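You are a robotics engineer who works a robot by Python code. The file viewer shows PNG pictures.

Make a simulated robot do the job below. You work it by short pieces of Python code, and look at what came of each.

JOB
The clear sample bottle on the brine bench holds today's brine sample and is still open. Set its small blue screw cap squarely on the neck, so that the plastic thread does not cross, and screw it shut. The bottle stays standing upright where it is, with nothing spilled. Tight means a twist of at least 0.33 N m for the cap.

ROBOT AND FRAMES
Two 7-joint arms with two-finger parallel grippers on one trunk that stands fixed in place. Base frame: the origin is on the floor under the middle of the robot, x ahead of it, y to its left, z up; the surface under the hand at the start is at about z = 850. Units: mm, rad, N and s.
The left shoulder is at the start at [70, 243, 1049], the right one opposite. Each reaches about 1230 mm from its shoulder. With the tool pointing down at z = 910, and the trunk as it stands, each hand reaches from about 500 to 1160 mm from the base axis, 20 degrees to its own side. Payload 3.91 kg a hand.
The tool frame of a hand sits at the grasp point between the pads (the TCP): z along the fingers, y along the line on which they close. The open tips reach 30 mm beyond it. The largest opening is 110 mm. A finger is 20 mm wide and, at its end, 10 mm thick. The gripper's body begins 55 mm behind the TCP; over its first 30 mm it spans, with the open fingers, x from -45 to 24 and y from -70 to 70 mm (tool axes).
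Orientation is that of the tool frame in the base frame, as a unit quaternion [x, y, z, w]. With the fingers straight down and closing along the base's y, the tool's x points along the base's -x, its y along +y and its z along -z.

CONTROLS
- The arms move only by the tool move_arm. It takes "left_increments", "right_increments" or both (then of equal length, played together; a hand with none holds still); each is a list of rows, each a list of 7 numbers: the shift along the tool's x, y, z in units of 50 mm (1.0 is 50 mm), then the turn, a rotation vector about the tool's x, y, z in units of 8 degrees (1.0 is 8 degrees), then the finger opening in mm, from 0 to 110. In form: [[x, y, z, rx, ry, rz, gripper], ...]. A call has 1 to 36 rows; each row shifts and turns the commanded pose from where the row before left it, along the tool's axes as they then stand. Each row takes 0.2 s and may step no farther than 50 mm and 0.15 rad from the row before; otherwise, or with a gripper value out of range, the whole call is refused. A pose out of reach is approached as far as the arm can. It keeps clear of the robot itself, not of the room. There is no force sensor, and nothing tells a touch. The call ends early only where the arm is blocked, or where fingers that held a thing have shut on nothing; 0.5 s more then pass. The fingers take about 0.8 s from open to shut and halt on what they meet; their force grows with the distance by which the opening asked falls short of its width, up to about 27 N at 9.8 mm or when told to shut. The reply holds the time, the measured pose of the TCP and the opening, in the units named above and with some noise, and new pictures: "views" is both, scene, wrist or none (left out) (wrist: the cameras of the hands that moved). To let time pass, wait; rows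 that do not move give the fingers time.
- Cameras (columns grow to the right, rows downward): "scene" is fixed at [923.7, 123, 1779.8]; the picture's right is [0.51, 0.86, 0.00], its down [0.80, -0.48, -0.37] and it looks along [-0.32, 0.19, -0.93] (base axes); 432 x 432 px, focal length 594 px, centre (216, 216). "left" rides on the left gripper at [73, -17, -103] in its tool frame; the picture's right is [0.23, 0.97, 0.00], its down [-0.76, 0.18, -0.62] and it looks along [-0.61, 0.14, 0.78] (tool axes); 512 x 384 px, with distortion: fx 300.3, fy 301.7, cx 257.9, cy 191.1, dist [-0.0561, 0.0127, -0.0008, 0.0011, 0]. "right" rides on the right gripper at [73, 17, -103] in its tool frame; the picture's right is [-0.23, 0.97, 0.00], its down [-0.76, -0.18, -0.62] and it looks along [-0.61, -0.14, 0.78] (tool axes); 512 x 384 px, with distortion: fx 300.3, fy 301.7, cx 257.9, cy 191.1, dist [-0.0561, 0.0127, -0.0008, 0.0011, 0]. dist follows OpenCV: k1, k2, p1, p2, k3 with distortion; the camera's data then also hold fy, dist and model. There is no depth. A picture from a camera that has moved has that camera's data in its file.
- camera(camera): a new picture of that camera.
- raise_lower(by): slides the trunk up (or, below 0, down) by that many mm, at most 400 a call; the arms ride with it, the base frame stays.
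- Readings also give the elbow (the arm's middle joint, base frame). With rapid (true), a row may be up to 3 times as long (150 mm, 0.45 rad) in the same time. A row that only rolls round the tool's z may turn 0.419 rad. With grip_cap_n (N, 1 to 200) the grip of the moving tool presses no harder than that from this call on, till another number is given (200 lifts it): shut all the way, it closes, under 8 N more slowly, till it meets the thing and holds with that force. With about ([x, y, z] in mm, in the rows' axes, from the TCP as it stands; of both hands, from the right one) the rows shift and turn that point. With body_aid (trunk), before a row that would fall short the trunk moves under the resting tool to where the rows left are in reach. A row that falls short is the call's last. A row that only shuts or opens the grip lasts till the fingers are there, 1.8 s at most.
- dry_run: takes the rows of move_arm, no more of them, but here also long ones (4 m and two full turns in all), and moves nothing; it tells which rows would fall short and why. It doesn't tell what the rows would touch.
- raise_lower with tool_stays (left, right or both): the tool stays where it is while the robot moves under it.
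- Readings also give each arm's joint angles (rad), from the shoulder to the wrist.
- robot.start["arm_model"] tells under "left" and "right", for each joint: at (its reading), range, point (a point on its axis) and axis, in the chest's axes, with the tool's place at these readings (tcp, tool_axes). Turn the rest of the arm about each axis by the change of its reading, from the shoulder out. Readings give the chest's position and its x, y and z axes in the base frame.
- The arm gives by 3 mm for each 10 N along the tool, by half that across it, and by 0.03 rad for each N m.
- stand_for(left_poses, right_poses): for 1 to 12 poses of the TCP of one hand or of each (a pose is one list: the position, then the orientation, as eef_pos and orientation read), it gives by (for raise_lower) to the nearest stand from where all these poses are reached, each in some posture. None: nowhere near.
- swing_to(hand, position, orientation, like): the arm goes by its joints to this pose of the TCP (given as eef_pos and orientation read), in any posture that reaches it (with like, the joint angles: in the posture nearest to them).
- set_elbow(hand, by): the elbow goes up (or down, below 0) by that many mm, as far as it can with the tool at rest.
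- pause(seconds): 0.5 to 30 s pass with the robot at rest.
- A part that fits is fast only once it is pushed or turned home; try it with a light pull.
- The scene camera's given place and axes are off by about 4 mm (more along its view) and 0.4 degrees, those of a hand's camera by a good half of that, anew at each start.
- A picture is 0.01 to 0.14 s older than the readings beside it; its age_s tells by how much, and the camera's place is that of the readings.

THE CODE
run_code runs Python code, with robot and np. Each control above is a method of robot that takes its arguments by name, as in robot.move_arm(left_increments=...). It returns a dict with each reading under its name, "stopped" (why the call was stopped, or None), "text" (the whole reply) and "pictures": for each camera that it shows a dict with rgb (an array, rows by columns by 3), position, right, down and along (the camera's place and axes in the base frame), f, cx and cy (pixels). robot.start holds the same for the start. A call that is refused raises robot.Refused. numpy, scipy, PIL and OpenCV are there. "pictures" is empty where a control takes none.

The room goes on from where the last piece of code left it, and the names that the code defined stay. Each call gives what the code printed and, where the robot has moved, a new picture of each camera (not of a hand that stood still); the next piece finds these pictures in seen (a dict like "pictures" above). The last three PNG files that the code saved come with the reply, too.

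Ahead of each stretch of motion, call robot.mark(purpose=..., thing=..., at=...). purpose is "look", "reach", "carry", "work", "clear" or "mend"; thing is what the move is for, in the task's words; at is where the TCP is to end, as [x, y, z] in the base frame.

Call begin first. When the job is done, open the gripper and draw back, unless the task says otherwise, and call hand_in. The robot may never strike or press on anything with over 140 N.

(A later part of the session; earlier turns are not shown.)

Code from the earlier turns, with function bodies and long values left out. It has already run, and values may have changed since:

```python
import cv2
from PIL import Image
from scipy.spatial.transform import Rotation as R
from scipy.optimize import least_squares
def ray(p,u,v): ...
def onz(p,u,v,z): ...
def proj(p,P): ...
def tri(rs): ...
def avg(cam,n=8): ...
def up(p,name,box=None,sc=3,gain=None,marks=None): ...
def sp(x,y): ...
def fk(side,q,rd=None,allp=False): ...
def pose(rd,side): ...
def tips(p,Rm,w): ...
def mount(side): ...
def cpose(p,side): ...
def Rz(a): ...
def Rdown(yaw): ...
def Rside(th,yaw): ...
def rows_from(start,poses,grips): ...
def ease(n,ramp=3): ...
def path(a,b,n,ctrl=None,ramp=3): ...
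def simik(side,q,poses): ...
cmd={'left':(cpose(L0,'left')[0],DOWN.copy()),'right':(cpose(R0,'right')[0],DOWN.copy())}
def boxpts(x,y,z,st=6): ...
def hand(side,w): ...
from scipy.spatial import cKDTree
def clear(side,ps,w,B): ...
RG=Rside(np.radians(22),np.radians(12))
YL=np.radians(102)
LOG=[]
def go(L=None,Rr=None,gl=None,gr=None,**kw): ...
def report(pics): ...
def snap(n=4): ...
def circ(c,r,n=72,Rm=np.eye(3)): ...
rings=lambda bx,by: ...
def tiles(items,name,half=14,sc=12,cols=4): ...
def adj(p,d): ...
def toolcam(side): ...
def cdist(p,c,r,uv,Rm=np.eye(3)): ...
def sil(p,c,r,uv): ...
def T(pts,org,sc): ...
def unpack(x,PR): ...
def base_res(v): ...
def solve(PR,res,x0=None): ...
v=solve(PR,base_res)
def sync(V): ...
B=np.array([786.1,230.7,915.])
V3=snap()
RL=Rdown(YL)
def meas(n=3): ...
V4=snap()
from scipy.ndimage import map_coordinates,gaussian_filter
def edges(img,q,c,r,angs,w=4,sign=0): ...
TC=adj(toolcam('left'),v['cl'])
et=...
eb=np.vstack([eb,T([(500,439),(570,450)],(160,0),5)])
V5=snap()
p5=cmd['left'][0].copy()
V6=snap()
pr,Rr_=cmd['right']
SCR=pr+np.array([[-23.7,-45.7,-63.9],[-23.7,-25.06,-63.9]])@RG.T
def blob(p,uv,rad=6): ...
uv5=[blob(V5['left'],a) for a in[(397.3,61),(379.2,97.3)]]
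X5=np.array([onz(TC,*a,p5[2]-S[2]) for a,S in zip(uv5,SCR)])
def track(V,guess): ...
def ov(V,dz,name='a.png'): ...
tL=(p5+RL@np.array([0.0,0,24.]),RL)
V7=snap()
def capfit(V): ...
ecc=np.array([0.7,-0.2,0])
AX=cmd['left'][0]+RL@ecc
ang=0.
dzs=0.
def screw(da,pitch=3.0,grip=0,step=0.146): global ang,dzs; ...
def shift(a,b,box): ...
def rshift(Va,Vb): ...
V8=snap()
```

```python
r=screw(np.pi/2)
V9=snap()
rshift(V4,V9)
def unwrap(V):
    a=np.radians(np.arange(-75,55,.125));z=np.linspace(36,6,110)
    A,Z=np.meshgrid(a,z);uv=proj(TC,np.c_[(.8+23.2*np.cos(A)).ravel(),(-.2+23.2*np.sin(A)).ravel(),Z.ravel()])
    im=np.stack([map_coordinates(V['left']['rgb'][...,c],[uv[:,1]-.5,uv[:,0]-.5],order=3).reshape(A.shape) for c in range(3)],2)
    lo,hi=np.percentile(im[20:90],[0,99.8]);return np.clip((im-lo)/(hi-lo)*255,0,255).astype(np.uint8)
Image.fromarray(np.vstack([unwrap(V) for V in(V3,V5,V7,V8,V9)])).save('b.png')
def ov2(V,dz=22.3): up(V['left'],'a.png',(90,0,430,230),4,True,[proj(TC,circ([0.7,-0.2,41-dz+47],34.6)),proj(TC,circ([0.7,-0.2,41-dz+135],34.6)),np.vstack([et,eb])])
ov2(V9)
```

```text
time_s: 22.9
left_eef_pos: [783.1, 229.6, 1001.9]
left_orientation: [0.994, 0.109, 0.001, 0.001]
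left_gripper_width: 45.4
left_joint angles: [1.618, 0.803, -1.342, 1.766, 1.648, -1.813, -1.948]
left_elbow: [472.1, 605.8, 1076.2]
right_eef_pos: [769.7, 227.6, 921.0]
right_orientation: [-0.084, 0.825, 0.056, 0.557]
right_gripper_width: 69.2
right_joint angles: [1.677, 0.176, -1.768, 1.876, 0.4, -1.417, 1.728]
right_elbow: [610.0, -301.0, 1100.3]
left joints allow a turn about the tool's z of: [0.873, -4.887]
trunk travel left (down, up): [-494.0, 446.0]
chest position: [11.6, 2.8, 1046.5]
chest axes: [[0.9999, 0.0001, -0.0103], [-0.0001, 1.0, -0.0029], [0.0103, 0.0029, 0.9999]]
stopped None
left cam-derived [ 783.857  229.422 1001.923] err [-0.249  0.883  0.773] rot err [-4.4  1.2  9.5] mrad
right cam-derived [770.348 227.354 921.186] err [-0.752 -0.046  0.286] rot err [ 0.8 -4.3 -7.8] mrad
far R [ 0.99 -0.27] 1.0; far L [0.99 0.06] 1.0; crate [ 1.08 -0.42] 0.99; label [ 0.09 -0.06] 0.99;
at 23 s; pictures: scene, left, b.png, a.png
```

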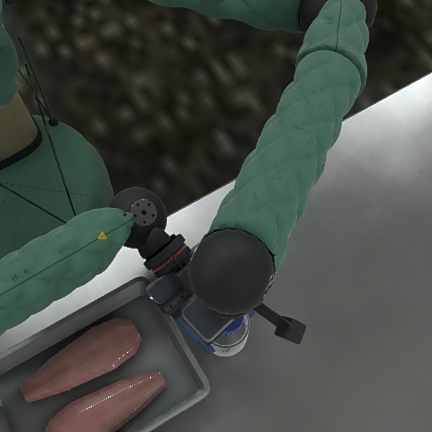

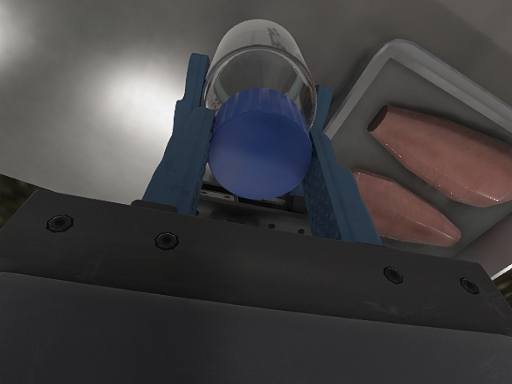

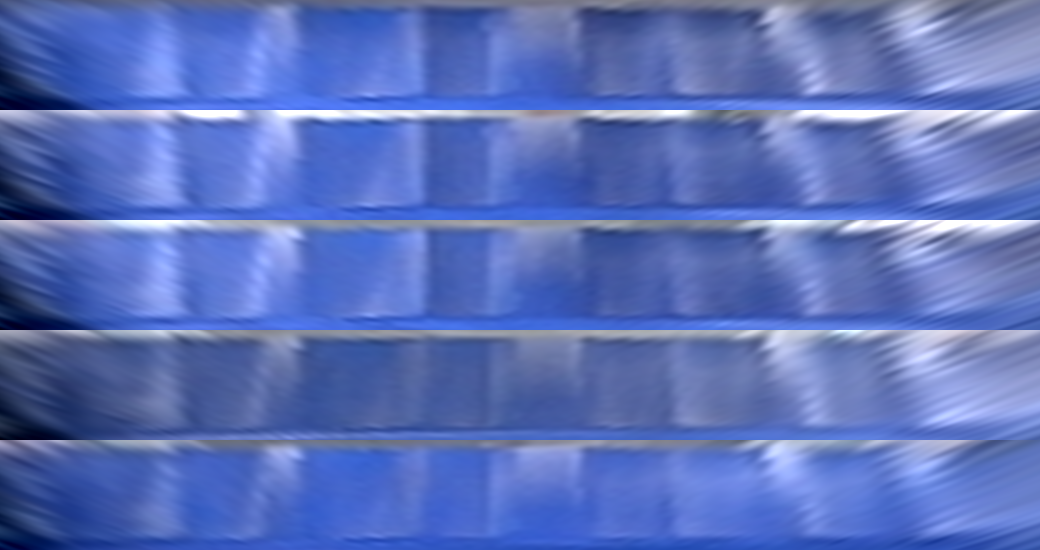

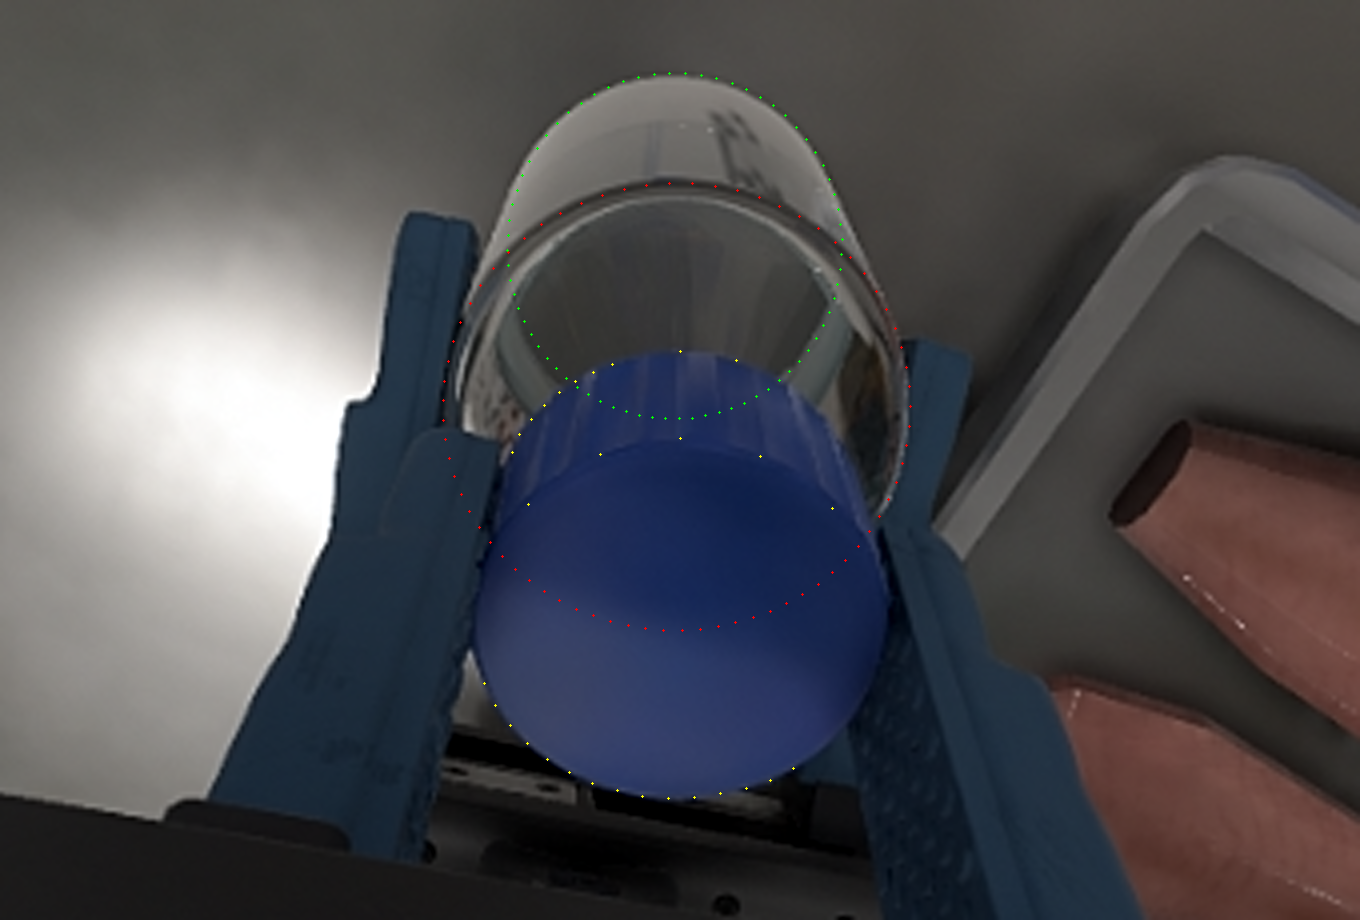

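```python
r=screw(0.87,pitch=4)
V10=snap()
rshift(V4,V10)
Image.fromarray(np.vstack([unwrap(V) for V in(V7,V9,V10)])).save('b.png')
ov2(V10,25)
```

```text
time_s: 24.5
left_eef_pos: [782.7, 230.0, 1001.4]
left_orientation: [0.946, -0.323, 0.004, 0.002]
left_gripper_width: 45.4
left_joint angles: [1.609, 0.805, -1.333, 1.77, 1.639, -1.817, -2.824]
left_elbow: [470.2, 607.0, 1072.3]
right_eef_pos: [769.5, 227.8, 921.0]
right_orientation: [-0.085, 0.823, 0.056, 0.558]
right_gripper_width: 69.2
right_joint angles: [1.677, 0.176, -1.77, 1.876, 0.396, -1.417, 1.73]
right_elbow: [610.0, -301.0, 1100.3]
left joints allow a turn about the tool's z of: [0.175, -5.76]
trunk travel left (down, up): [-494.0, 446.0]
chest position: [11.5, 2.9, 1047.0]
chest axes: [[0.9999, -0.0001, -0.0102], [0.0001, 1.0, -0.0029], [0.0102, 0.0029, 0.9999]]
stopped None
left cam-derived [ 783.883  230.352 1001.976] err [-0.191  1.201  1.38 ] rot err [-2.9 -2.   4. ] mrad
right cam-derived [770.348 227.25  921.56 ] err [-0.752 -0.15   0.66 ] rot err [-0.7 -4.2 -7.4] mrad
far R [ 0.75 -0.83] 1.0; far L [ 0.11 -0.87] 1.0; crate [ 0.7  -0.81] 0.99; label [ 0.11 -0.07] 0.99;
at 25 s; pictures: scene, left, b.png, a.png
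```

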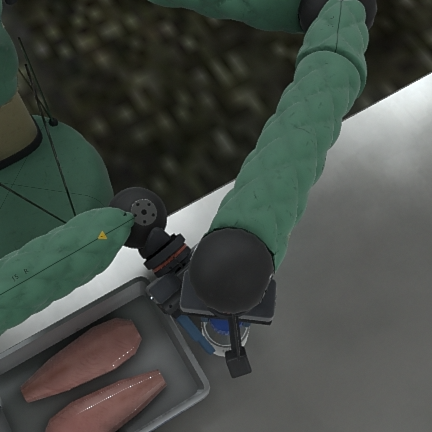

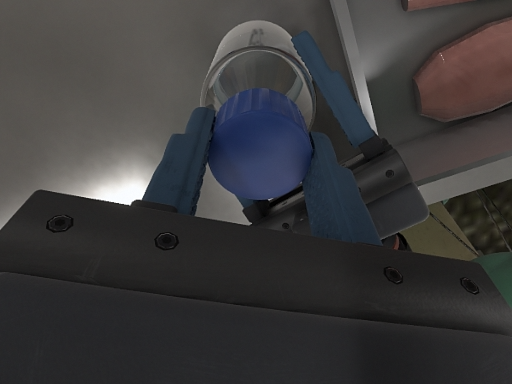

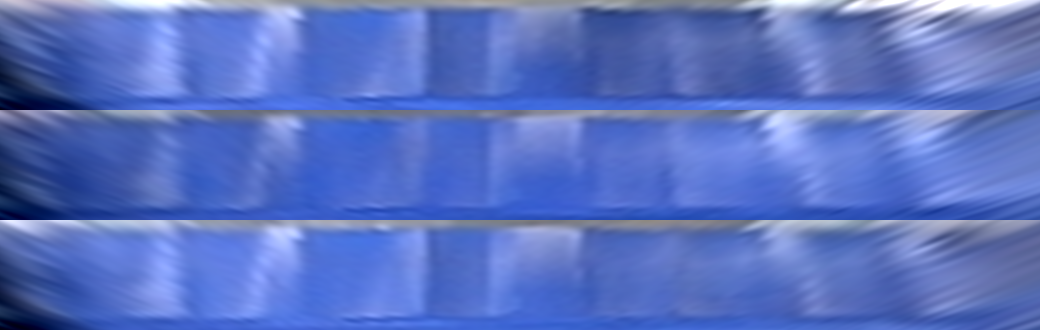

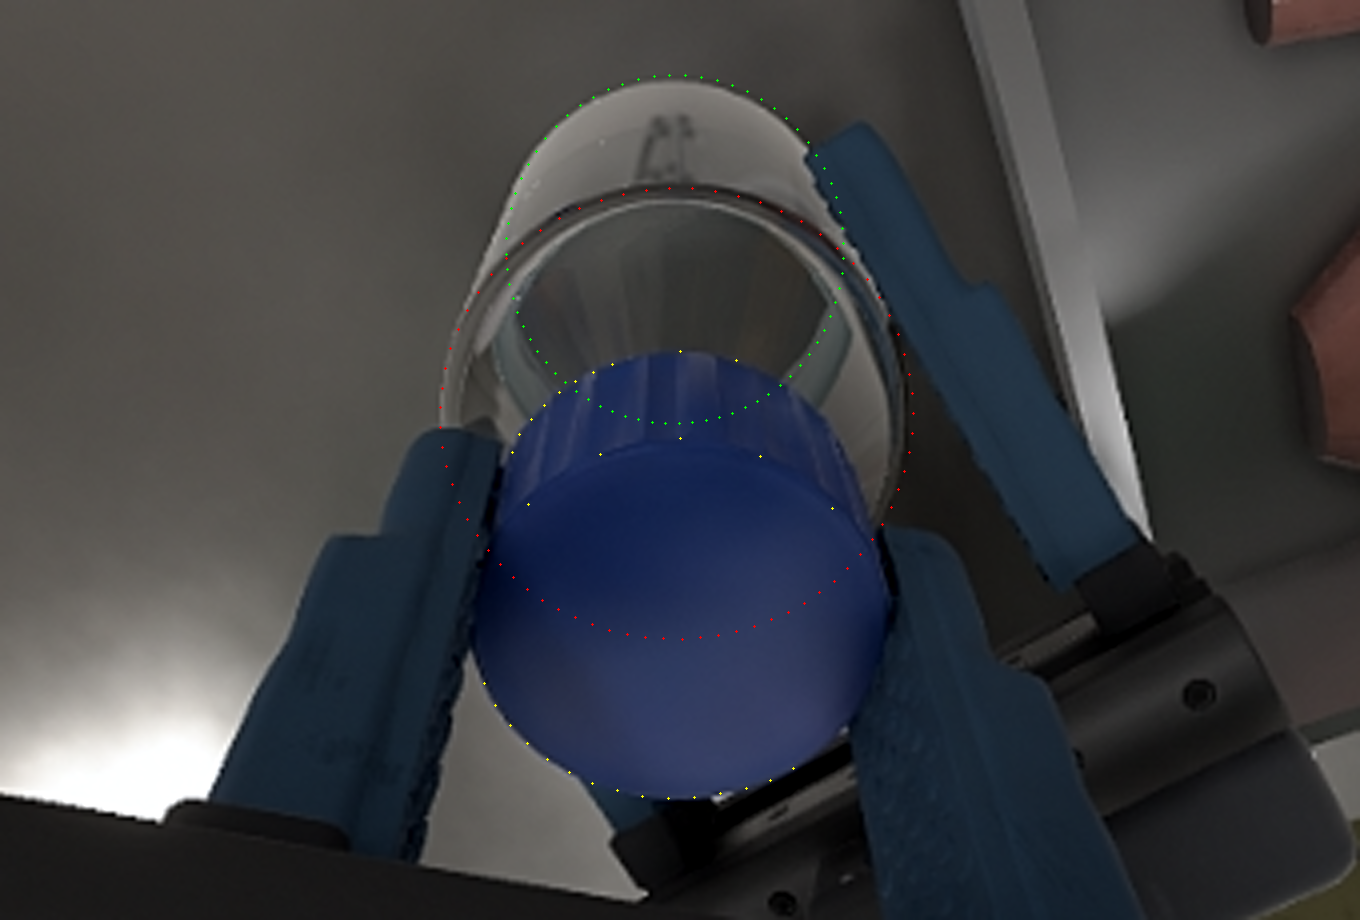

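```python
ecc=np.zeros(3);pc=AX-[0,0,dzs]
ps=[cmd['left']];a=ang
for d in [0.14,0.32,0.41,0.41,0.41,0.41,0.41,0.36,0.2,0.07]:
    a-=d;ps.append((pc.copy(),Rdown(YL-a)))
ps+= [ps[-1],ps[-1]]
rows=rows_from(cmd['left'],ps,[55]*12+[0]);rows=[[0. if abs(x)<1e-9 else x for x in r_] for r_ in rows]
robot.mark(purpose='work',thing='blue screw cap',at=[float(x) for x in pc])
r=robot.move_arm(left_increments=rows);print(r['text'],r['stopped']);LOG.append(r)
cmd['left']=ps[-1];ang=a
V11=snap()
rshift(V4,V11)
Image.fromarray(np.vstack([unwrap(V) for V in(V10,V11)])).save('b.png')
ov2(V11,25)
```

```text
time_s: 28.2
left_eef_pos: [783.3, 229.6, 1001.1]
left_orientation: [0.324, 0.946, 0.0, 0.002]
left_gripper_width: 45.4
left_joint angles: [1.655, 0.81, -1.396, 1.77, 1.663, -1.78, 0.314]
left_elbow: [468.6, 607.3, 1089.6]
right_eef_pos: [769.5, 227.8, 921.1]
right_orientation: [-0.085, 0.825, 0.057, 0.557]
right_gripper_width: 69.2
right_joint angles: [1.677, 0.176, -1.768, 1.878, 0.398, -1.415, 1.728]
right_elbow: [606.9, -302.6, 1100.0]
left joints allow a turn about the tool's z of: [3.142, -2.618]
trunk travel left (down, up): [-494.0, 446.0]
chest position: [11.9, 3.0, 1046.9]
chest axes: [[0.9999, -0.0001, -0.0106], [0.0, 1.0, -0.003], [0.0106, 0.003, 0.9999]] None
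left cam-derived [784.64  228.968 999.761] err [-0.109  0.089 -0.835] rot err [-3.3 -6.7  3.4] mrad
right cam-derived [770.291 227.184 922.331] err [-0.809 -0.216  1.431] rot err [ 2.4 -5.4 -4.8] mrad
far R [-0.02 -0.53] 0.99; far L [-0.1   0.39] 1.0; crate [-0.02 -0.63] 0.99; label [ 0.02 -0.36] 0.99;
at 28 s; pictures: scene, left, b.png, a.png
```

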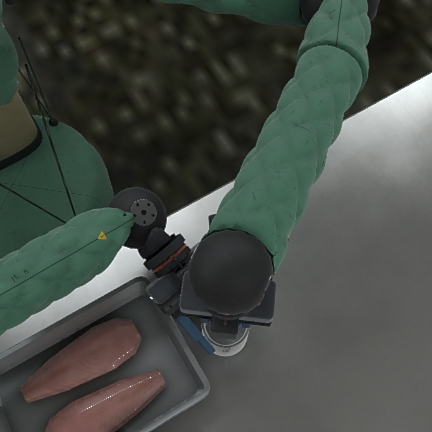

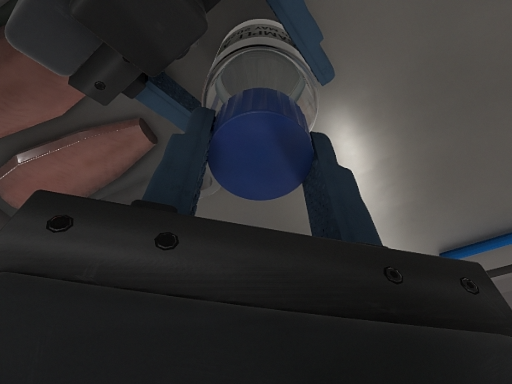

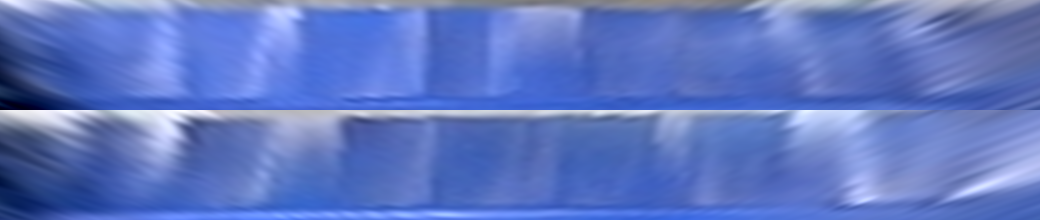

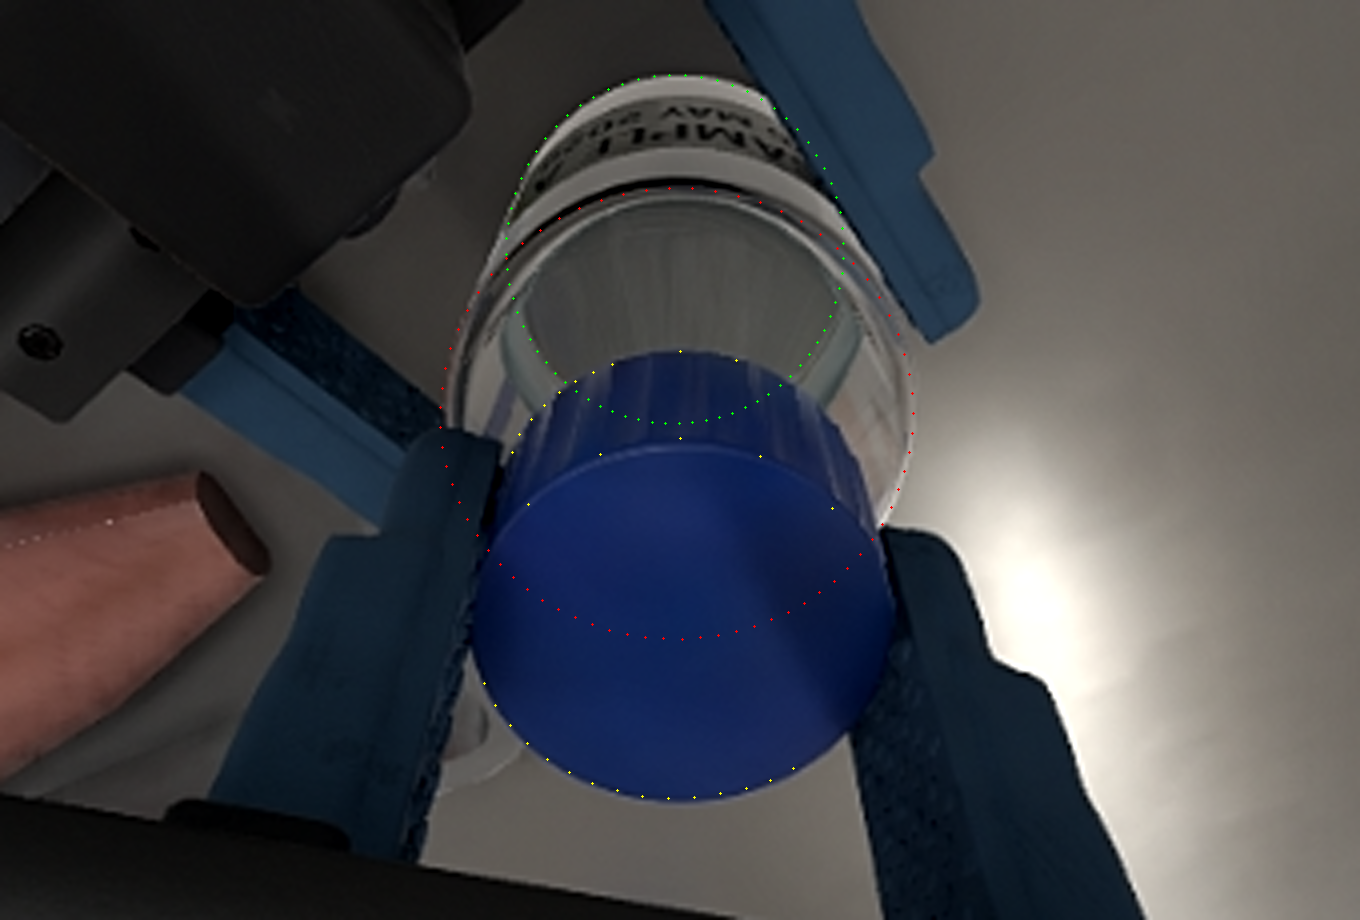

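```python
Vs=[V11]
for i in range(4):
    r=screw(0.72,pitch=3.5)
    V=snap();Vs.append(V);rshift(V11,V)
    eL=np.mean([R.from_matrix(Rm@cmd['left'][1].T).as_rotvec()[2] for Rm in(pose(r,'left')[1],cpose(V['left'],'left')[1])])*1e3
    sx=shift(V11['right'],V['right'],(385,88,440,125))[0][0];lx=shift(V11['right'],V['right'],(222,85,305,175))[0][0]
    print('== left lag mrad',eL,'right px',sx,'label',lx)
    if eL>11 or abs(sx)>2.2 or abs(lx)>1: break
Image.fromarray(np.vstack([unwrap(V) for V in Vs])).save('b.png')
ov2(Vs[-1],26)
```

```text
time_s: 29.6
left_eef_pos: [783.2, 229.5, 1000.6]
left_orientation: [0.638, 0.77, -0.001, 0.001]
left_gripper_width: 45.4
left_joint angles: [1.63, 0.806, -1.368, 1.768, 1.651, -1.798, -0.41]
left_elbow: [468.6, 606.3, 1079.7]
right_eef_pos: [770.0, 228.0, 921.1]
right_orientation: [-0.084, 0.824, 0.056, 0.558]
right_gripper_width: 69.2
right_joint angles: [1.676, 0.176, -1.77, 1.874, 0.396, -1.415, 1.73]
right_elbow: [606.6, -297.9, 1099.1]
left joints allow a turn about the tool's z of: [2.443, -3.316]
trunk travel left (down, up): [-494.0, 446.0]
chest position: [10.3, 3.8, 1048.2]
chest axes: [[0.9999, -0.0001, -0.0103], [0.0, 1.0, -0.0031], [0.0103, 0.0031, 0.9999]]
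stopped None
left cam-derived [ 784.493  229.531 1000.04 ] err [-0.256  0.652 -0.155] rot err [-4.  -2.2 -3. ] mrad
right cam-derived [770.711 227.403 922.299] err [-0.389  0.003  1.399] rot err [ 1.3 -5.2 -6.5] mrad
far R [0.65 0.17] 1.0; far L [ 0.27 -0.32] 1.0; crate [0.61 0.12] 0.99; label [-0.01 -0.05] 1.0; 
== left lag mrad -2.341359262126096 right px 0.65 label -0.01
time_s: 31.0
left_eef_pos: [784.2, 229.1, 999.2]
left_orientation: [0.868, 0.496, -0.001, -0.001]
left_gripper_width: 45.4
left_joint angles: [1.623, 0.805, -1.36, 1.768, 1.648, -1.805, -1.127]
left_elbow: [471.7, 607.0, 1078.4]
right_eef_pos: [770.2, 227.8, 921.1]
right_orientation: [-0.084, 0.824, 0.055, 0.557]
right_gripper_width: 69.2
right_joint angles: [1.676, 0.175, -1.772, 1.874, 0.396, -1.415, 1.728]
right_elbow: [606.6, -297.9, 1099.1]
left joints allow a turn about the tool's z of: [1.745, -4.189]
trunk travel left (down, up): [-494.0, 446.0]
chest position: [9.3, 2.8, 1048.4]
chest axes: [[0.9999, 0.0, -0.0103], [0.0, 1.0, -0.0029], [0.0103, 0.0029, 0.9999]]
stopped None
left cam-derived [784.045 228.969 998.197] err [-0.704  0.09  -1.597] rot err [-0.6  2.3 -0.5] mrad
right cam-derived [772.399 228.526 920.897] err [ 1.299  1.126 -0.003] rot err [-1.3 -2.1 -6.1] mrad
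far R [1.06 0.37] 0.99; far L [ 0.53 -0.61] 1.0; crate [1.17 0.31] 0.99; label [ 0.   -0.09] 1.0; 
== left lag mrad -0.8020937647339789 right px 1.06 label 0.0
time_s: 32.3
left_eef_pos: [785.3, 228.5, 999.4]
left_orientation: [0.986, 0.168, 0.003, -0.002]
left_gripper_width: 45.4
left_joint angles: [1.618, 0.803, -1.347, 1.768, 1.635, -1.812, -1.827]
left_elbow: [469.4, 603.1, 1075.0]
right_eef_pos: [769.2, 227.8, 920.8]
right_orientation: [-0.077, 0.825, 0.052, 0.557]
right_gripper_width: 67.7
right_joint angles: [1.677, 0.171, -1.768, 1.874, 0.4, -1.433, 1.735]
right_elbow: [609.7, -300.7, 1098.7]
left joints allow a turn about the tool's z of: [1.047, -4.887]
trunk travel left (down, up): [-494.0, 446.0]
chest position: [11.7, 2.9, 1047.5]
chest axes: [[0.9999, 0.0, -0.0105], [-0.0001, 1.0, -0.0031], [0.0105, 0.0031, 0.9999]]
stopped None
left cam-derived [785.661 230.054 997.992] err [ 0.912  1.174 -1.401] rot err [ 4.2 -5.4 21. ] mrad
right cam-derived [770.144 228.328 922.638] err [-0.956  0.928  1.738] rot err [  2.4  -4.6 -23. ] mrad
far R [ 6.41 -0.73] 1.0; far L [ 5.7  -1.49] 0.99; crate [ 6.   -0.87] 0.99; label [14.31 -2.99] 0.76; 
== left lag mrad 19.53474597339556 right px 6.41 label 14.31
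at 32 s; pictures: scene, left, b.png, a.png
```

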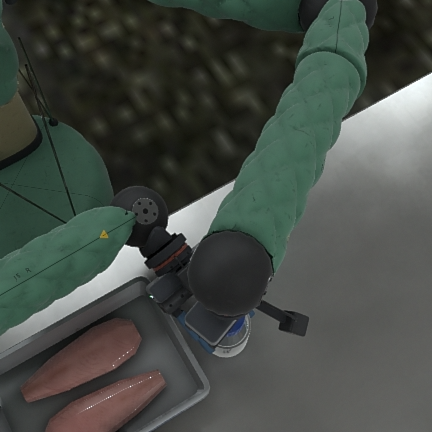

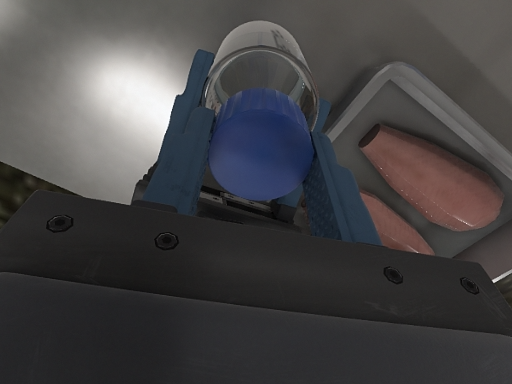

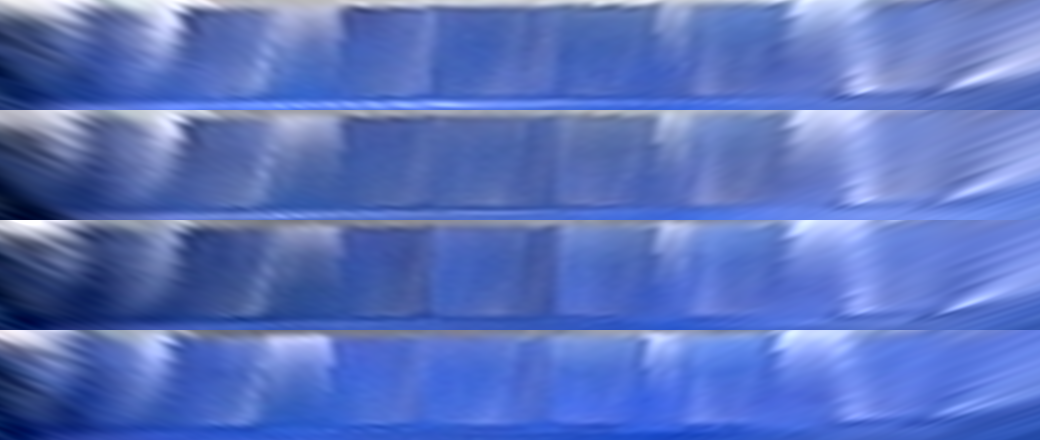

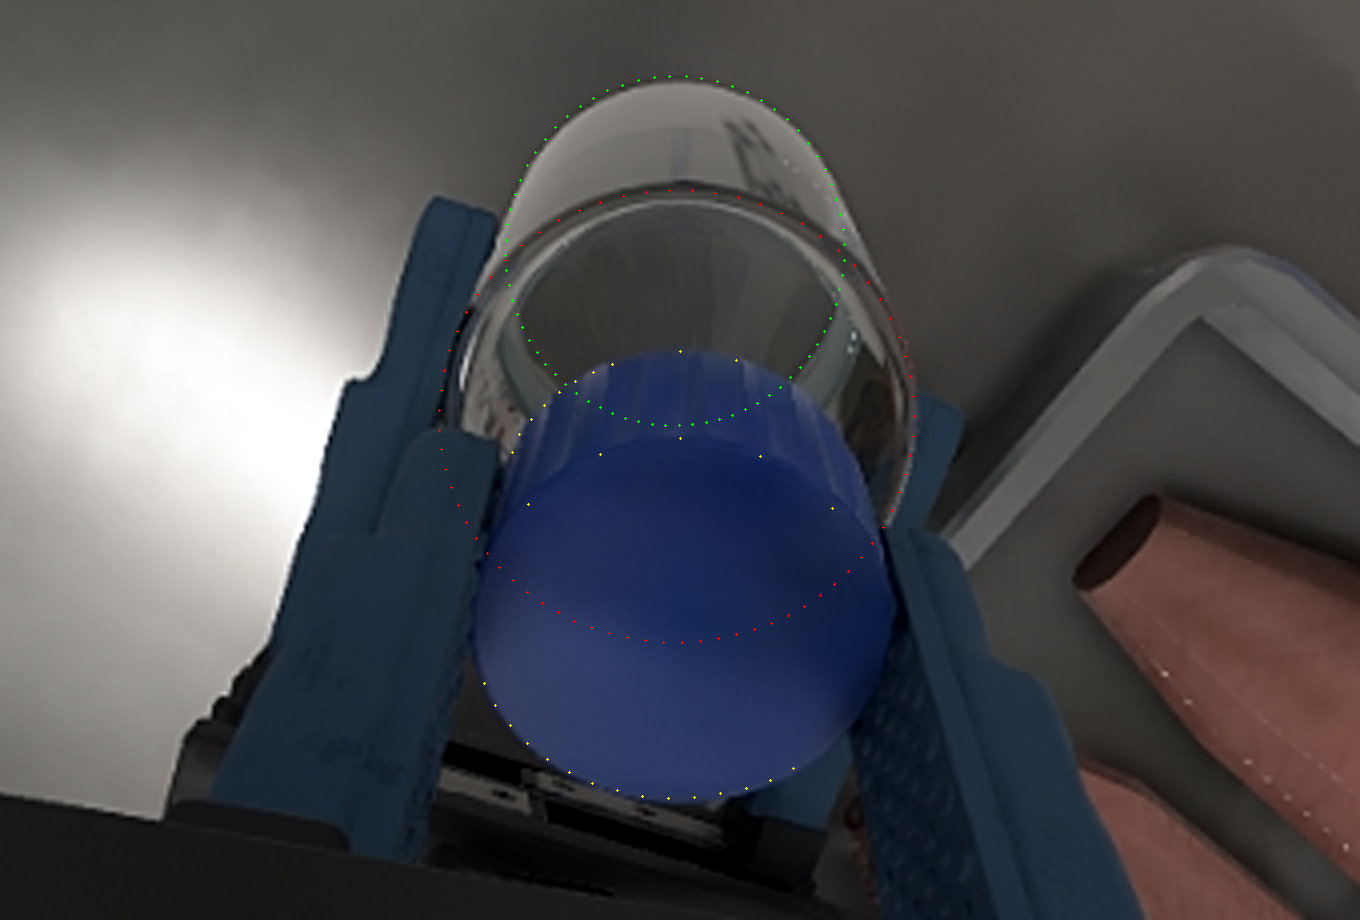

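```python
VT=Vs[-1]
capfit(V11);capfit(VT)
zt=np.mean([pose(r,'left')[0][2],cpose(VT['left'],'left')[0][2]])
print('cap top z',zt-9.2,'neck rim 986.4')
Image.fromarray(np.hstack([V11['right']['rgb'][:260,100:400],VT['right']['rgb'][:260,100:400]]).astype(np.uint8)).resize((1200,520),Image.BICUBIC).save('a.png')
def az(V,uv):
    q=adj(V['right'],v['cr']);o,d=ray(q,*uv);c=np.array([785.6,230.7]);w=o[:2]-c
    t=np.roots([d[:2]@d[:2],2*w@d[:2],w@w-34.8**2]).real.min();X=o+t*d;return np.degrees(np.arctan2(X[1]-c[1],X[0]-c[0]))%360
print('bottle turn deg',az(VT,(263+14.3,130-3))-az(V11,(263,130)))
```

```text
far top edge -0.65 near bottom edge 0.21
far top edge -1.9 near bottom edge -0.15
cap top z 989.4958041891251 neck rim 986.4
bottle turn deg -11.656020020495333
at 32 s; pictures: a.png
```

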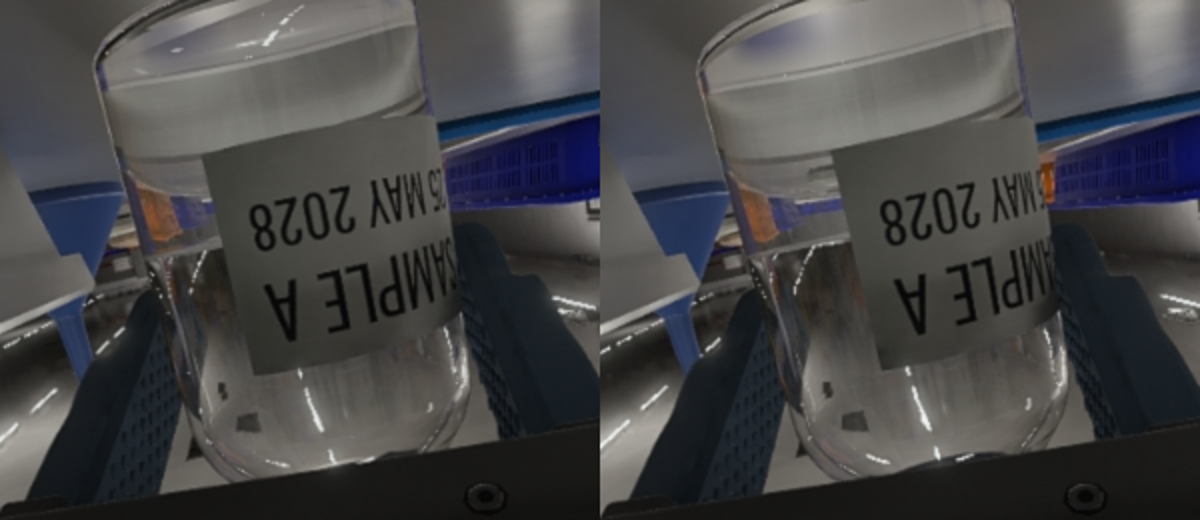

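```python
r=screw(0.055,pitch=0)
V12=snap();rshift(V11,V12)
print('left lag',[R.from_matrix(Rm@cmd['left'][1].T).as_rotvec()[2]*1e3 for Rm in(pose(r,'left')[1],cpose(V12['left'],'left')[1])])
Image.fromarray(np.vstack([unwrap(V) for V in (Vs[-2],VT,V12)])).save('b.png')
```

```text
time_s: 32.7
left_eef_pos: [785.4, 229.3, 999.2]
left_orientation: [0.99, 0.144, 0.002, -0.001]
left_gripper_width: 45.5
left_joint angles: [1.614, 0.801, -1.346, 1.766, 1.637, -1.813, -1.878]
left_elbow: [471.9, 607.8, 1073.4]
right_eef_pos: [770.0, 226.3, 922.1]
right_orientation: [-0.073, 0.825, 0.049, 0.558]
right_gripper_width: 67.3
right_joint angles: [1.676, 0.169, -1.768, 1.874, 0.401, -1.44, 1.738]
right_elbow: [606.8, -299.5, 1096.6]
left joints allow a turn about the tool's z of: [1.047, -4.887]
trunk travel left (down, up): [-494.0, 446.0]
chest position: [11.7, 2.8, 1047.5]
chest axes: [[0.9999, 0.0, -0.0105], [0.0, 1.0, -0.003], [0.0105, 0.003, 0.9999]]
stopped None
left cam-derived [785.387 230.073 998.335] err [ 0.638  1.193 -1.057] rot err [ 1.9 -1.4 25.2] mrad
right cam-derived [769.698 226.909 921.57 ] err [-1.402 -0.491  0.67 ] rot err [  2.   -4.1 -29.7] mrad
far R [ 9.11 -1.38] 1.0; far L [ 8.7  -2.48] 0.99; crate [13.04 -2.44] 0.98; label [17.55 -3.89] 0.7; 
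left lag [np.float64(24.44360580389663), np.float64(25.21923672990781)]
at 33 s; pictures: scene, b.png
```

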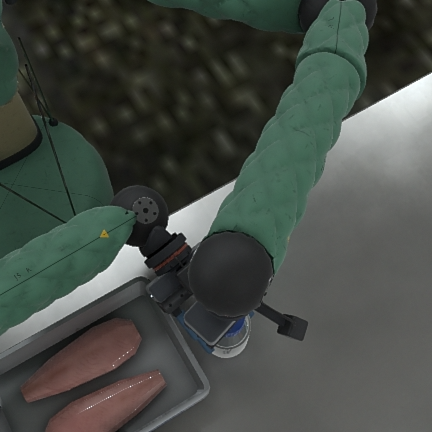

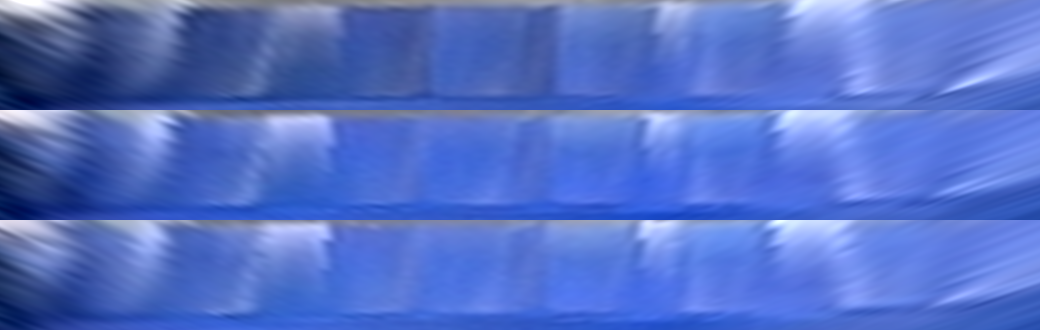

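```python
cl_,cr_=cmd['left'],cmd['right']
tL=(cl_[0]+[-15,120,115],Rdown(YL-ang+0.9));tR=(cr_[0]-RG[:,2]*125+[0,0,15],RG)
pl_=path(cl_,tL,9,ctrl=cl_[0]+[0,0,115],ramp=2);pr_=path(cr_,tR,7,ramp=2)
pL=[cl_]*3+pl_+[pl_[-1]];pR=[cr_]*6+pr_
gL=[66]*13;gR=[58,58]+[88]*11
ok=True
for a,b,g1,g2 in zip(pL,pR,gL,gR):
    A=clear('left',a,g1,B);Bq=clear('right',b,max(g2,69),B);d=cKDTree(A[0]).query(Bq[0])[0].min();print(A[1:],Bq[1:],round(d),a[0].round())
    ok&=d>6 and Bq[2]>5
t=robot.dry_run(left_increments=rows_from(cl_,pL,gL),right_increments=rows_from(cr_,pR,gR))['text'];print(t)
if ok and 'every row is in reach' in t:
    robot.mark(purpose='clear',thing='blue screw cap and sample bottle',at=[float(x) for x in tL[0]])
    r=go(pL,pR,gL,gR)
    V13=snap()
    q=adj(V13['right'],v['cr'])
    up(V13['right'],'a.png',(170,0,360,200),5,True,[proj(q,circ([786,230.7,z],23.4)) for z in(964.3,989.5)])
    up(V13['scene'],'b.png',(120,220,380,400),4)
```

```text
(12, 70, 119) (0, 14, 10) 36 [785. 229. 999.]
(12, 70, 119) (0, 14, 10) 36 [785. 229. 999.]
(12, 70, 119) (9, 8, 10) 36 [785. 229. 999.]
(13, 82, 131) (9, 8, 10) 42 [ 785.  229. 1011.]
(17, 104, 154) (9, 8, 10) 43 [ 784.  232. 1034.]
(36, 130, 178) (9, 8, 10) 57 [ 783.  239. 1058.]
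(55, 152, 197) (9, 12, 14) 75 [ 782.  251. 1077.]
(71, 173, 213) (10, 15, 23) 94 [ 780.  268. 1093.]
(83, 194, 224) (21, 24, 35) 110 [ 777.  288. 1104.]
(96, 214, 231) (39, 35, 46) 127 [ 774.  313. 1111.]
(110, 232, 234) (63, 46, 58) 141 [ 771.  336. 1114.]
(119, 241, 234) (82, 56, 67) 148 [ 770.  349. 1114.]
(119, 241, 234) (90, 60, 72) 148 [ 770.  349. 1114.]
every row is in reach
time_s: 36.4
left_eef_pos: [768.5, 350.7, 1112.7]
left_orientation: [0.834, 0.551, 0.001, 0.004]
left_gripper_width: 65.6
left_joint angles: [1.864, 0.949, -1.47, 1.705, 1.785, -1.868, -1.176]
left_elbow: [400.5, 661.8, 1154.5]
right_eef_pos: [655.5, 201.6, 982.6]
right_orientation: [-0.086, 0.825, 0.058, 0.556]
right_gripper_width: 88.2
right_joint angles: [1.742, 0.206, -1.691, 2.126, 0.487, -1.627, 1.766]
right_elbow: [598.6, -316.9, 1135.3]
left joints allow a turn about the tool's z of: [1.745, -4.189]
right joints allow a turn about the tool's z of: [2.443, -2.967]
trunk travel left (down, up): [-494.0, 446.0]
chest position: [9.8, 3.9, 1048.3]
chest axes: [[1.0, 0.0, -0.0097], [-0.0001, 1.0, -0.0034], [0.0097, 0.0034, 0.9999]]
stopped None
left cam-derived [ 767.547  350.709 1113.206] err [-2.202  1.83  -1.187] rot err [-9.  -4.6  4.9] mrad
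right cam-derived [656.385 202.054 983.332] err [-1.35  -1.25   0.607] rot err [ 0.7 -1.5 -2.2] mrad
at 36 s; pictures: scene, right, left, a.png, b.png
```

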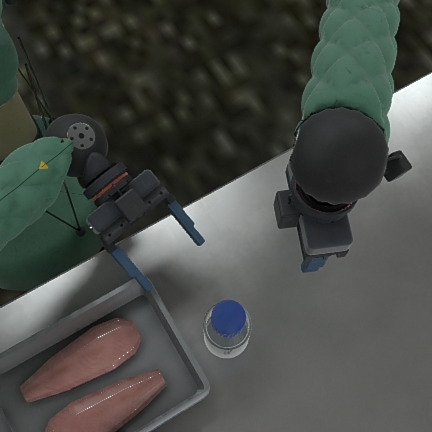

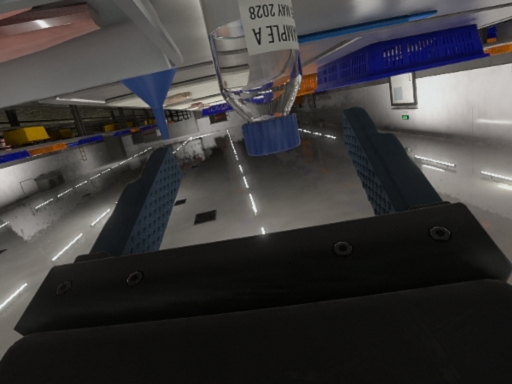

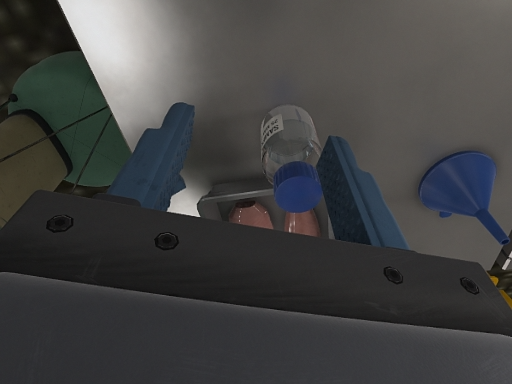

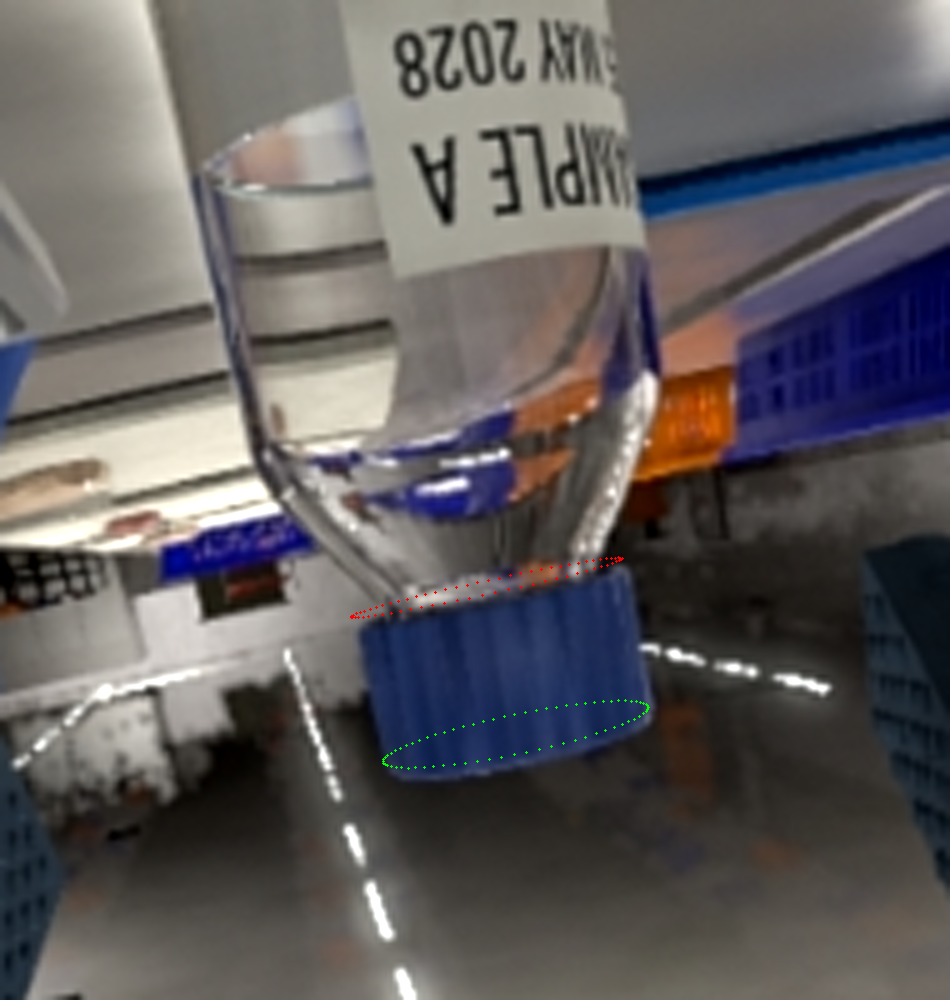

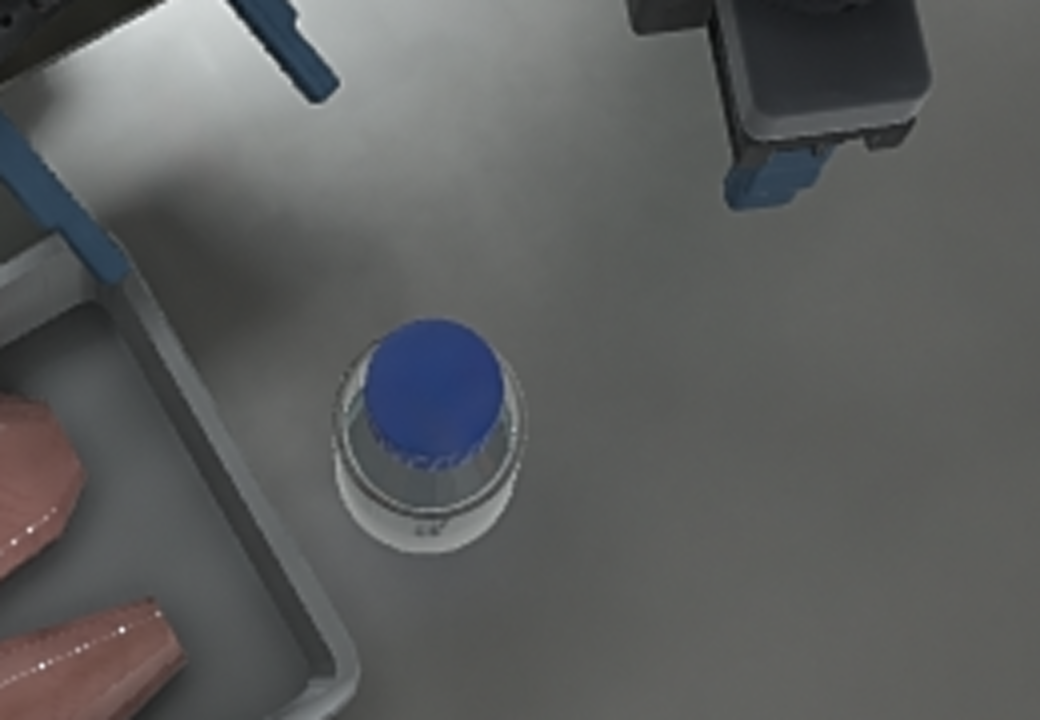

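Request:
hand_in()

```text
Handed in.
```

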